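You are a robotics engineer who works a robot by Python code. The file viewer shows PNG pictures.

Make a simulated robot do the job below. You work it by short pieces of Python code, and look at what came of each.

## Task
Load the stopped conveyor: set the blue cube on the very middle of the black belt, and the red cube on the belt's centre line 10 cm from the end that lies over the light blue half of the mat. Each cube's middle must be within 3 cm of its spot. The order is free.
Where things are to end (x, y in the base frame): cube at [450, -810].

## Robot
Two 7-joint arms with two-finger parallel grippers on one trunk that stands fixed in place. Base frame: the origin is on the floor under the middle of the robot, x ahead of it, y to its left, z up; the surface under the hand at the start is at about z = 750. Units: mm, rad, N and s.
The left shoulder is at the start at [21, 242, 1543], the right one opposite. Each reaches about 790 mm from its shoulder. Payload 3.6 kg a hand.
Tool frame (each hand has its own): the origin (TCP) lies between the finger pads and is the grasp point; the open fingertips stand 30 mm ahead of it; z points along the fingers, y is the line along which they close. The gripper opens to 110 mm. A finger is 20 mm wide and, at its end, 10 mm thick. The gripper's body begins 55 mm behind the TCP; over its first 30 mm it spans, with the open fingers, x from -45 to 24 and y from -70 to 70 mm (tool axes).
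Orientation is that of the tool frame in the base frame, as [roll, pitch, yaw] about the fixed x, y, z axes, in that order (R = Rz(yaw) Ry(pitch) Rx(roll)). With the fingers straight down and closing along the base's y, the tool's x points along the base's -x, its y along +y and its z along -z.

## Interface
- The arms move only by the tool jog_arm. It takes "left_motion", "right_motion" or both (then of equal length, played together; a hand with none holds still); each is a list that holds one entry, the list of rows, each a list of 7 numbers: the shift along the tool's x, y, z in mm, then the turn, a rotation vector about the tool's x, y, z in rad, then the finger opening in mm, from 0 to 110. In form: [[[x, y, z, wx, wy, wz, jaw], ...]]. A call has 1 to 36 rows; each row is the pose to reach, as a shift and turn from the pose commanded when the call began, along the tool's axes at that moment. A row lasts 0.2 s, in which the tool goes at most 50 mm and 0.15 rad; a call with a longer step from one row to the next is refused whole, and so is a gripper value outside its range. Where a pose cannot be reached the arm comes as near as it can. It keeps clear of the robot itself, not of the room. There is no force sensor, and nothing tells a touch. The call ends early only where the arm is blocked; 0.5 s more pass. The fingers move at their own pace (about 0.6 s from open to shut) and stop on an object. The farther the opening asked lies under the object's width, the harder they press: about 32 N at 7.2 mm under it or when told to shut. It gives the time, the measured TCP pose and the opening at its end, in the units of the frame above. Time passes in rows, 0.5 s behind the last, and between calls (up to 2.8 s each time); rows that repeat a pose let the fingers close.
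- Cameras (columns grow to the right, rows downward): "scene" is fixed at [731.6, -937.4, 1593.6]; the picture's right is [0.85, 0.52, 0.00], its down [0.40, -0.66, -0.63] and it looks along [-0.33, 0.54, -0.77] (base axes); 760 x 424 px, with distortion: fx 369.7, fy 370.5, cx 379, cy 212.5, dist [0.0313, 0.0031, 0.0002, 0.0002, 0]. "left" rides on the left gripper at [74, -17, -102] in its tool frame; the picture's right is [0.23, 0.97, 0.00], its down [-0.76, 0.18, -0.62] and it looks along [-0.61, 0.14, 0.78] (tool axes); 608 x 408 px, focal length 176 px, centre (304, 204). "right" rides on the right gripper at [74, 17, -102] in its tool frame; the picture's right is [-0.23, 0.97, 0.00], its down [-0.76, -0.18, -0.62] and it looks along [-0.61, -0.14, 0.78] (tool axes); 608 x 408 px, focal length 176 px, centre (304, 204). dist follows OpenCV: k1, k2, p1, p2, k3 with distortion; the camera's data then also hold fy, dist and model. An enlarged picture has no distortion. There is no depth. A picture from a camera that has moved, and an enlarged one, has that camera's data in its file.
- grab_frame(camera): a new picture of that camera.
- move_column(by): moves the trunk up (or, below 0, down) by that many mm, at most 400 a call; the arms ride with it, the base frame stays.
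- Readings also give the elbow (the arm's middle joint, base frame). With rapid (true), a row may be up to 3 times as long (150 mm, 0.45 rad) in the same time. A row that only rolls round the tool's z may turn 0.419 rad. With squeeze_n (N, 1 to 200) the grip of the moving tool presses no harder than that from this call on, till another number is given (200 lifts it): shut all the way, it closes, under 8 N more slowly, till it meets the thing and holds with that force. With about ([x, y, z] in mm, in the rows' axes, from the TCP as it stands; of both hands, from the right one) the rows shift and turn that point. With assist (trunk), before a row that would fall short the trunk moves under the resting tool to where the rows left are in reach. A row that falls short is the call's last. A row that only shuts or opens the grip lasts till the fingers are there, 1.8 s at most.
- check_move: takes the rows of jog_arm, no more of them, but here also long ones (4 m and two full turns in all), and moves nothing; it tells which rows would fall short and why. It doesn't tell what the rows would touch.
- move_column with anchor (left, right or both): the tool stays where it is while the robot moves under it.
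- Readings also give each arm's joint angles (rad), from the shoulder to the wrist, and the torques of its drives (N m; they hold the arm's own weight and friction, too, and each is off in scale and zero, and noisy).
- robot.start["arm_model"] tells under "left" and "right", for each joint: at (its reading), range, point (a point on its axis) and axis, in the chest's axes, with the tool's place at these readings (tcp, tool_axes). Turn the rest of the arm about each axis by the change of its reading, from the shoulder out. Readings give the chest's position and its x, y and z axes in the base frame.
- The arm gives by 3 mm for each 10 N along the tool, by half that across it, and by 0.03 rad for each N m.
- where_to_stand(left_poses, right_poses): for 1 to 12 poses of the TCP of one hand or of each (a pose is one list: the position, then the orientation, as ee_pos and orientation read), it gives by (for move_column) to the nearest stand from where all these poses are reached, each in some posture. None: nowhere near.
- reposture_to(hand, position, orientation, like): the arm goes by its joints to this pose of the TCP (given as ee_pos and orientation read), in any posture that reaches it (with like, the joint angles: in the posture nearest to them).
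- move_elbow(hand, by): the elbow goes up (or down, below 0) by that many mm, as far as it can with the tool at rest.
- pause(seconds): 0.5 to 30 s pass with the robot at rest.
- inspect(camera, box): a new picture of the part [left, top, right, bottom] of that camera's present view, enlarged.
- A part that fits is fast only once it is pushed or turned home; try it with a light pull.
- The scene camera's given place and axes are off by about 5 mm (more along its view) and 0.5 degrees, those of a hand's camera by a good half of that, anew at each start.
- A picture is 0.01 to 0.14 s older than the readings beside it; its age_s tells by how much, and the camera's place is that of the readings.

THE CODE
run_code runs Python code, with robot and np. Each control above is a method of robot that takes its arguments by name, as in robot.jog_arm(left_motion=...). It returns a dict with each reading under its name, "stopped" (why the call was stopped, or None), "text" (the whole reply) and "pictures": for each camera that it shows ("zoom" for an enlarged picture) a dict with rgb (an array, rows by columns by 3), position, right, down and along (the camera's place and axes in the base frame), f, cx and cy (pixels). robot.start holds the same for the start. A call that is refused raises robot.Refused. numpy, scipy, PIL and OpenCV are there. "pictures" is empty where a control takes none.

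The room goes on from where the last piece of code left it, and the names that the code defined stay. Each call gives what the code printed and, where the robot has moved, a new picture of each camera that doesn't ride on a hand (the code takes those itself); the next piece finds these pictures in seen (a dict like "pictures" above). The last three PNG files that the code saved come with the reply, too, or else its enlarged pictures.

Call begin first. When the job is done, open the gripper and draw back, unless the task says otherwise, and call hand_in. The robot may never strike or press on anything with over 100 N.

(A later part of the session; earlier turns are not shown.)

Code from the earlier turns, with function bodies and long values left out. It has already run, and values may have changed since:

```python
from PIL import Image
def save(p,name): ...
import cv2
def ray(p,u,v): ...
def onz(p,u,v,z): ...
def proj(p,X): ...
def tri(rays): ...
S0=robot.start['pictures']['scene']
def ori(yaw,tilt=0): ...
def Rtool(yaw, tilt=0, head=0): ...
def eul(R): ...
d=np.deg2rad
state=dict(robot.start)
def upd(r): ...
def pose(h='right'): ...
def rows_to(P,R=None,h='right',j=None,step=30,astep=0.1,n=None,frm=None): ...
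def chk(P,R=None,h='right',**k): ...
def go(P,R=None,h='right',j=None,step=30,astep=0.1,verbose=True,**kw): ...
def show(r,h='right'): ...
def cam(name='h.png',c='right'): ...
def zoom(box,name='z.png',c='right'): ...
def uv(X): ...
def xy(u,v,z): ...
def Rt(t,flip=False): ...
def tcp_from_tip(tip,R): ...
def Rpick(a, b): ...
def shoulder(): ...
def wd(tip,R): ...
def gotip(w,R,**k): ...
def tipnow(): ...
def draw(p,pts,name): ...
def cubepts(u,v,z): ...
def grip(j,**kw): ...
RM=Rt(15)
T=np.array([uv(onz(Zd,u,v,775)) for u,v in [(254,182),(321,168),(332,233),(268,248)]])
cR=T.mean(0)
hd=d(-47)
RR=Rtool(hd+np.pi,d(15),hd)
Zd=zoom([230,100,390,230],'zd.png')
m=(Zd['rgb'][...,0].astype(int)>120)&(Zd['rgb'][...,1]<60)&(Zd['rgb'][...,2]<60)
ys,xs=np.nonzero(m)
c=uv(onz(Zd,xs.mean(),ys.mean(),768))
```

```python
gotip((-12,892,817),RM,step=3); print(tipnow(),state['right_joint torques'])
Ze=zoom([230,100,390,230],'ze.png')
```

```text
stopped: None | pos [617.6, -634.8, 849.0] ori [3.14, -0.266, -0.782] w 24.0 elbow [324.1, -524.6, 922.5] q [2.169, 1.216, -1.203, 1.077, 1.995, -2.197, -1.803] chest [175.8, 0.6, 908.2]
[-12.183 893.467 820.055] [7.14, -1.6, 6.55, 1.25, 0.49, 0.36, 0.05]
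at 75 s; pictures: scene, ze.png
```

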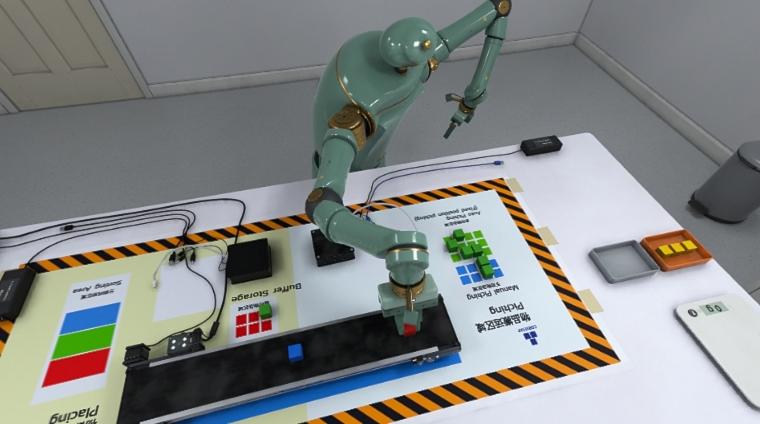

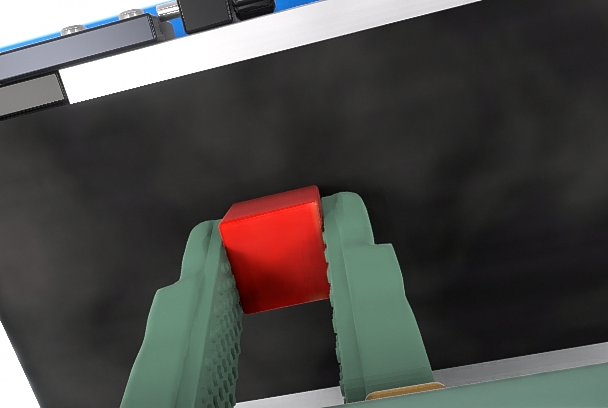

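```python
grip(56)
gotip((-12,882,855),RM,step=10)
gotip((-20,860,890),Rt(25),step=20)
H13=cam()
Zd=zoom([190,60,400,220],'zd.png')
Zs=zoom([380,290,470,370],'zs.png','scene')
```

```text
stopped: None | pos [616.3, -635.2, 846.5] ori [3.14, -0.266, -0.782] w 56.1 elbow [323.9, -524.2, 922.8] q [2.166, 1.22, -1.204, 1.084, 1.993, -2.192, -1.803] chest [176.0, 0.5, 908.0]
stopped: None | pos [609.5, -627.4, 887.6] ori [-3.142, -0.258, -0.787] w 56.1 elbow [328.3, -522.2, 934.0] q [2.267, 1.19, -1.201, 1.063, 2.084, -2.37, -1.7] chest [176.0, 0.6, 908.1]
stopped: None | pos [586.2, -612.3, 913.4] ori [-3.137, -0.438, -0.787] w 56.1 elbow [284.6, -537.6, 931.4] q [2.271, 1.34, -1.175, 1.398, 2.033, -2.318, -1.592] chest [176.0, 0.5, 908.0]
at 78 s; pictures: scene, h.png, zd.png, zs.png
```

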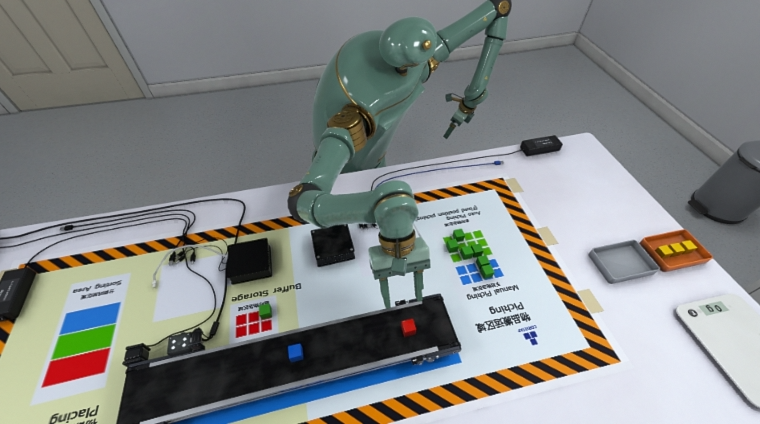

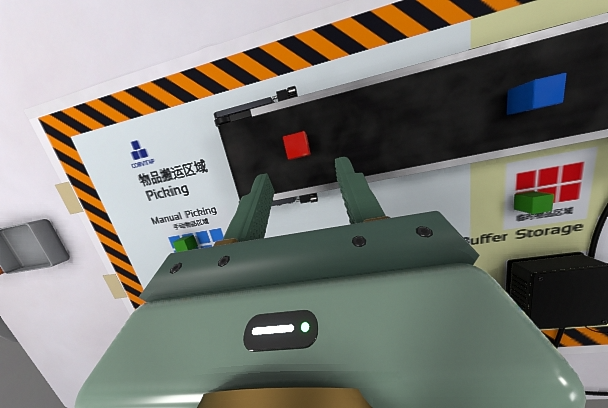

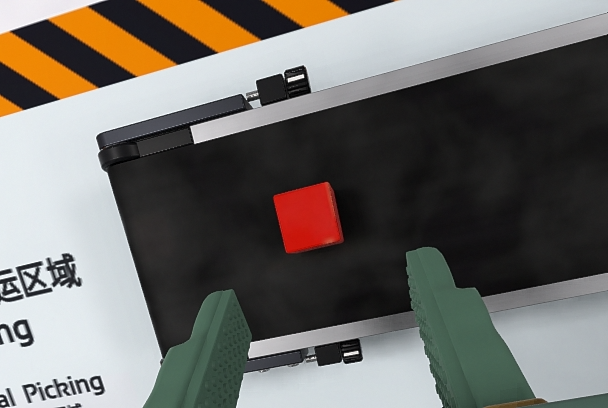

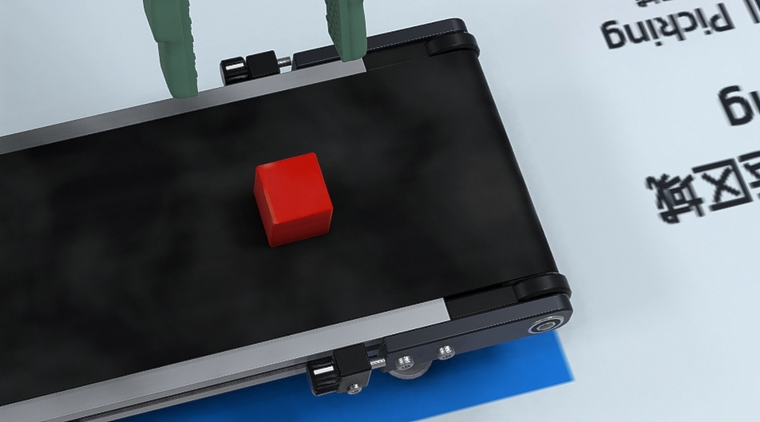

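```python
T=np.array([uv(onz(Zd,u,v,834.5)) for u,v in [(273,195),(327,181),(338,243),(286,254)]]); print('red',T.mean(0),xy(*T.mean(0)))
print('belt end',uv(onz(Zd,135,270,800)),'belt sides',uv(onz(Zd,290,119,808.5)),uv(onz(Zd,330,327,808.5)))
grip(110)
r=upd(robot.move_column(by=250)); print(r['text'])
robot.pause(seconds=2)
S1=robot.grab_frame(camera='scene')['pictures']['scene']
Image.fromarray(np.vstack([S0['rgb'],S1['rgb']])).save('cmp.png')
Zf=zoom([250,290,470,390],'zf.png','scene')
Zg=zoom([430,215,520,295],'zg.png','scene')
for n,m in [('red',lambda a:(a[...,0]>130)&(a[...,1]<60)&(a[...,2]<60)),('blue',lambda a:(a[...,2]>150)&(a[...,0]<60))]:
    mk=m(Zf['rgb'].astype(int)).astype(np.uint8); N,L,st,ce=cv2.connectedComponentsWithStats(mk)
    for i in range(1,N):
        if st[i,4]>500: print(n,st[i],onz(Zf,*ce[i],825))
```

```text
red [-10.875 893.176 834.5  ] [ 623.881 -639.261  834.5  ]
belt end [ 91.097 890.984 800.   ] belt sides [-10.019 940.986 808.5  ] [ -8.255 840.961 808.5  ]
stopped: None | pos [586.5, -612.5, 913.3] ori [-3.139, -0.438, -0.787] w 110.0 elbow [285.2, -536.3, 929.7] q [2.271, 1.339, -1.175, 1.396, 2.032, -2.32, -1.592] chest [176.0, 0.5, 908.1]
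t: 82.9
left_ee_pos: [321.4, 351.9, 837.4]
left_orientation: [-3.138, -0.333, 3.14]
left_width: 109.9
left_joint angles: [-0.74, 2.374, 0.096, 2.108, 2.201, -0.873, 0.878]
left_joint torques: [11.45, 4.98, 2.78, -0.04, 0.08, -0.11, 0.06]
left_elbow: [281.7, 454.0, 1267.8]
right_ee_pos: [586.9, -612.4, 1163.4]
right_orientation: [3.139, -0.436, -0.785]
right_width: 110.0
right_joint angles: [1.824, 0.887, -0.819, 0.805, 1.538, -2.217, -1.906]
right_joint torques: [12.17, -0.69, 4.84, 3.02, -0.13, 0.17, -0.02]
right_elbow: [296.5, -469.4, 1191.3]
trunk travel left (down, up): [-272.0, 491.0]
chest position: [63.4, -0.1, 1156.3]
chest axes: [[0.9843, 0.0, -0.1764], [0.0, 1.0, 0.0001], [0.1764, -0.0001, 0.9843]]
red [  0 115  31  36 781] [ 324.198 -793.482  825.   ]
red [ 524  139   49   47 1559] [ 621.691 -634.688  825.   ]
red [  39  143   36   39 1124] [ 361.436 -793.377  825.   ]
red [   0  151   32   41 1083] [ 343.485 -810.765  825.   ]
blue [728   0  32  21 530] [ 683.394 -471.843  825.   ]
blue [ 132  224   46   50 1769] [ 447.187 -803.021  825.   ]
blue [   77   255   652   167 16237] [ 604.852 -776.753  825.   ]
at 85 s; pictures: scene, cmp.png, zf.png, zg.png
```

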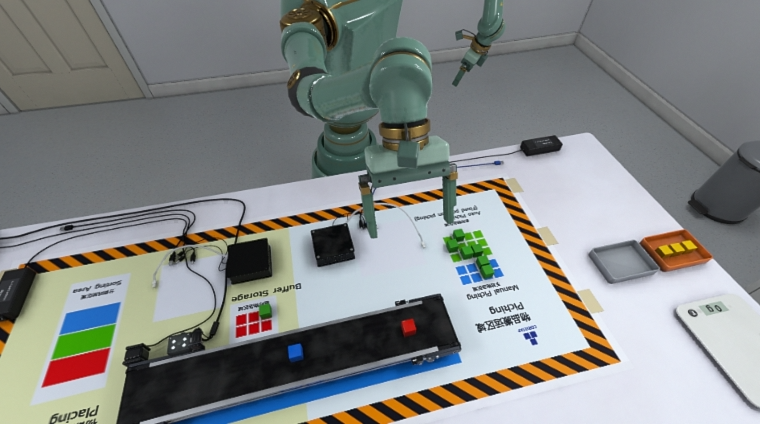

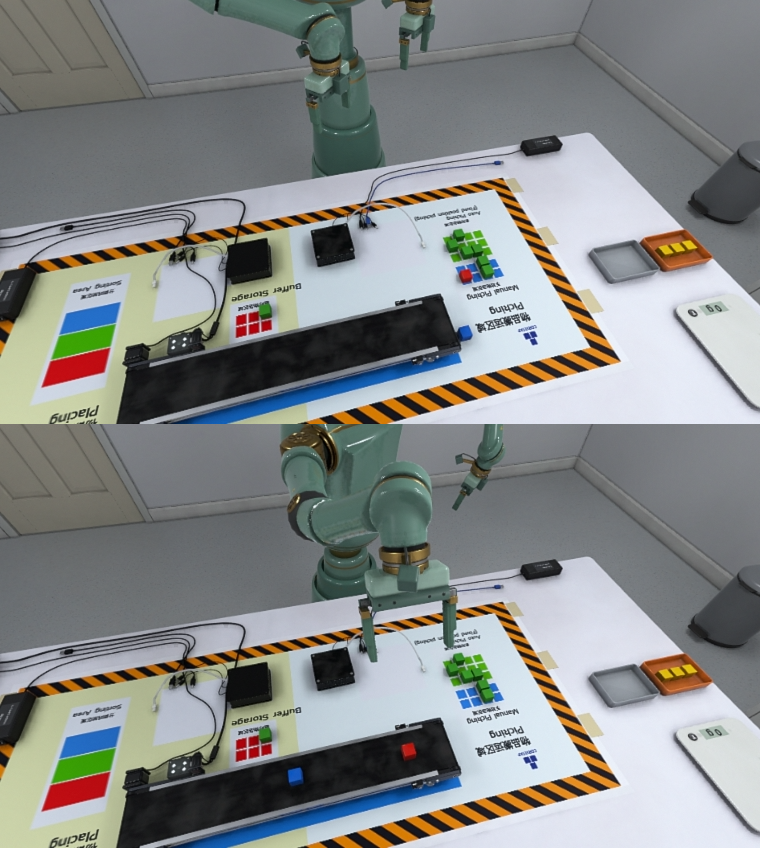

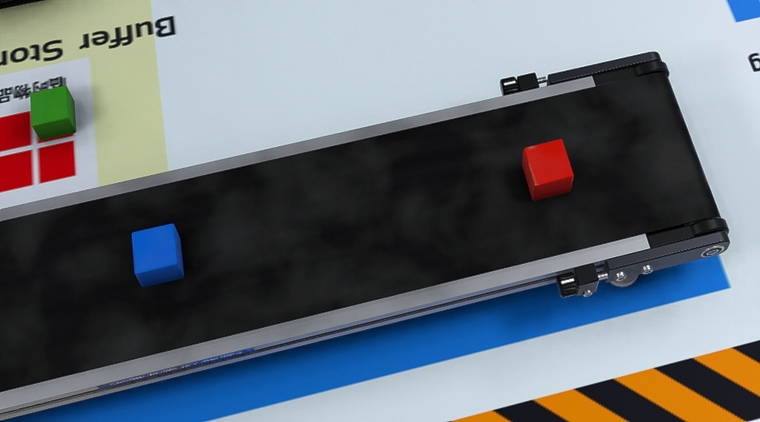

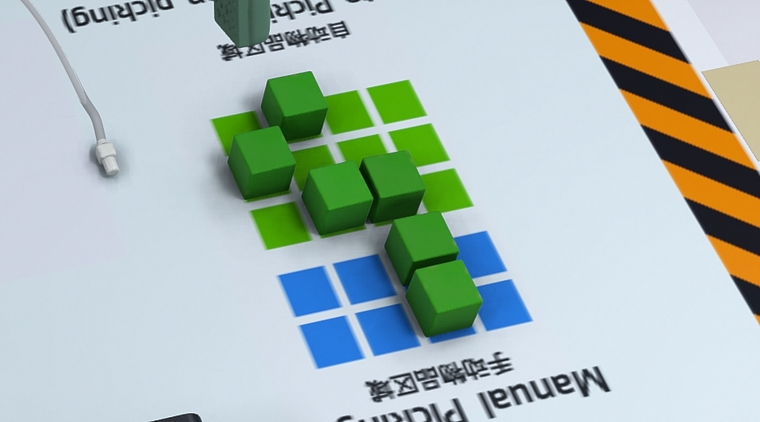

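Request:
hand_in()

```text
Handed in.
```

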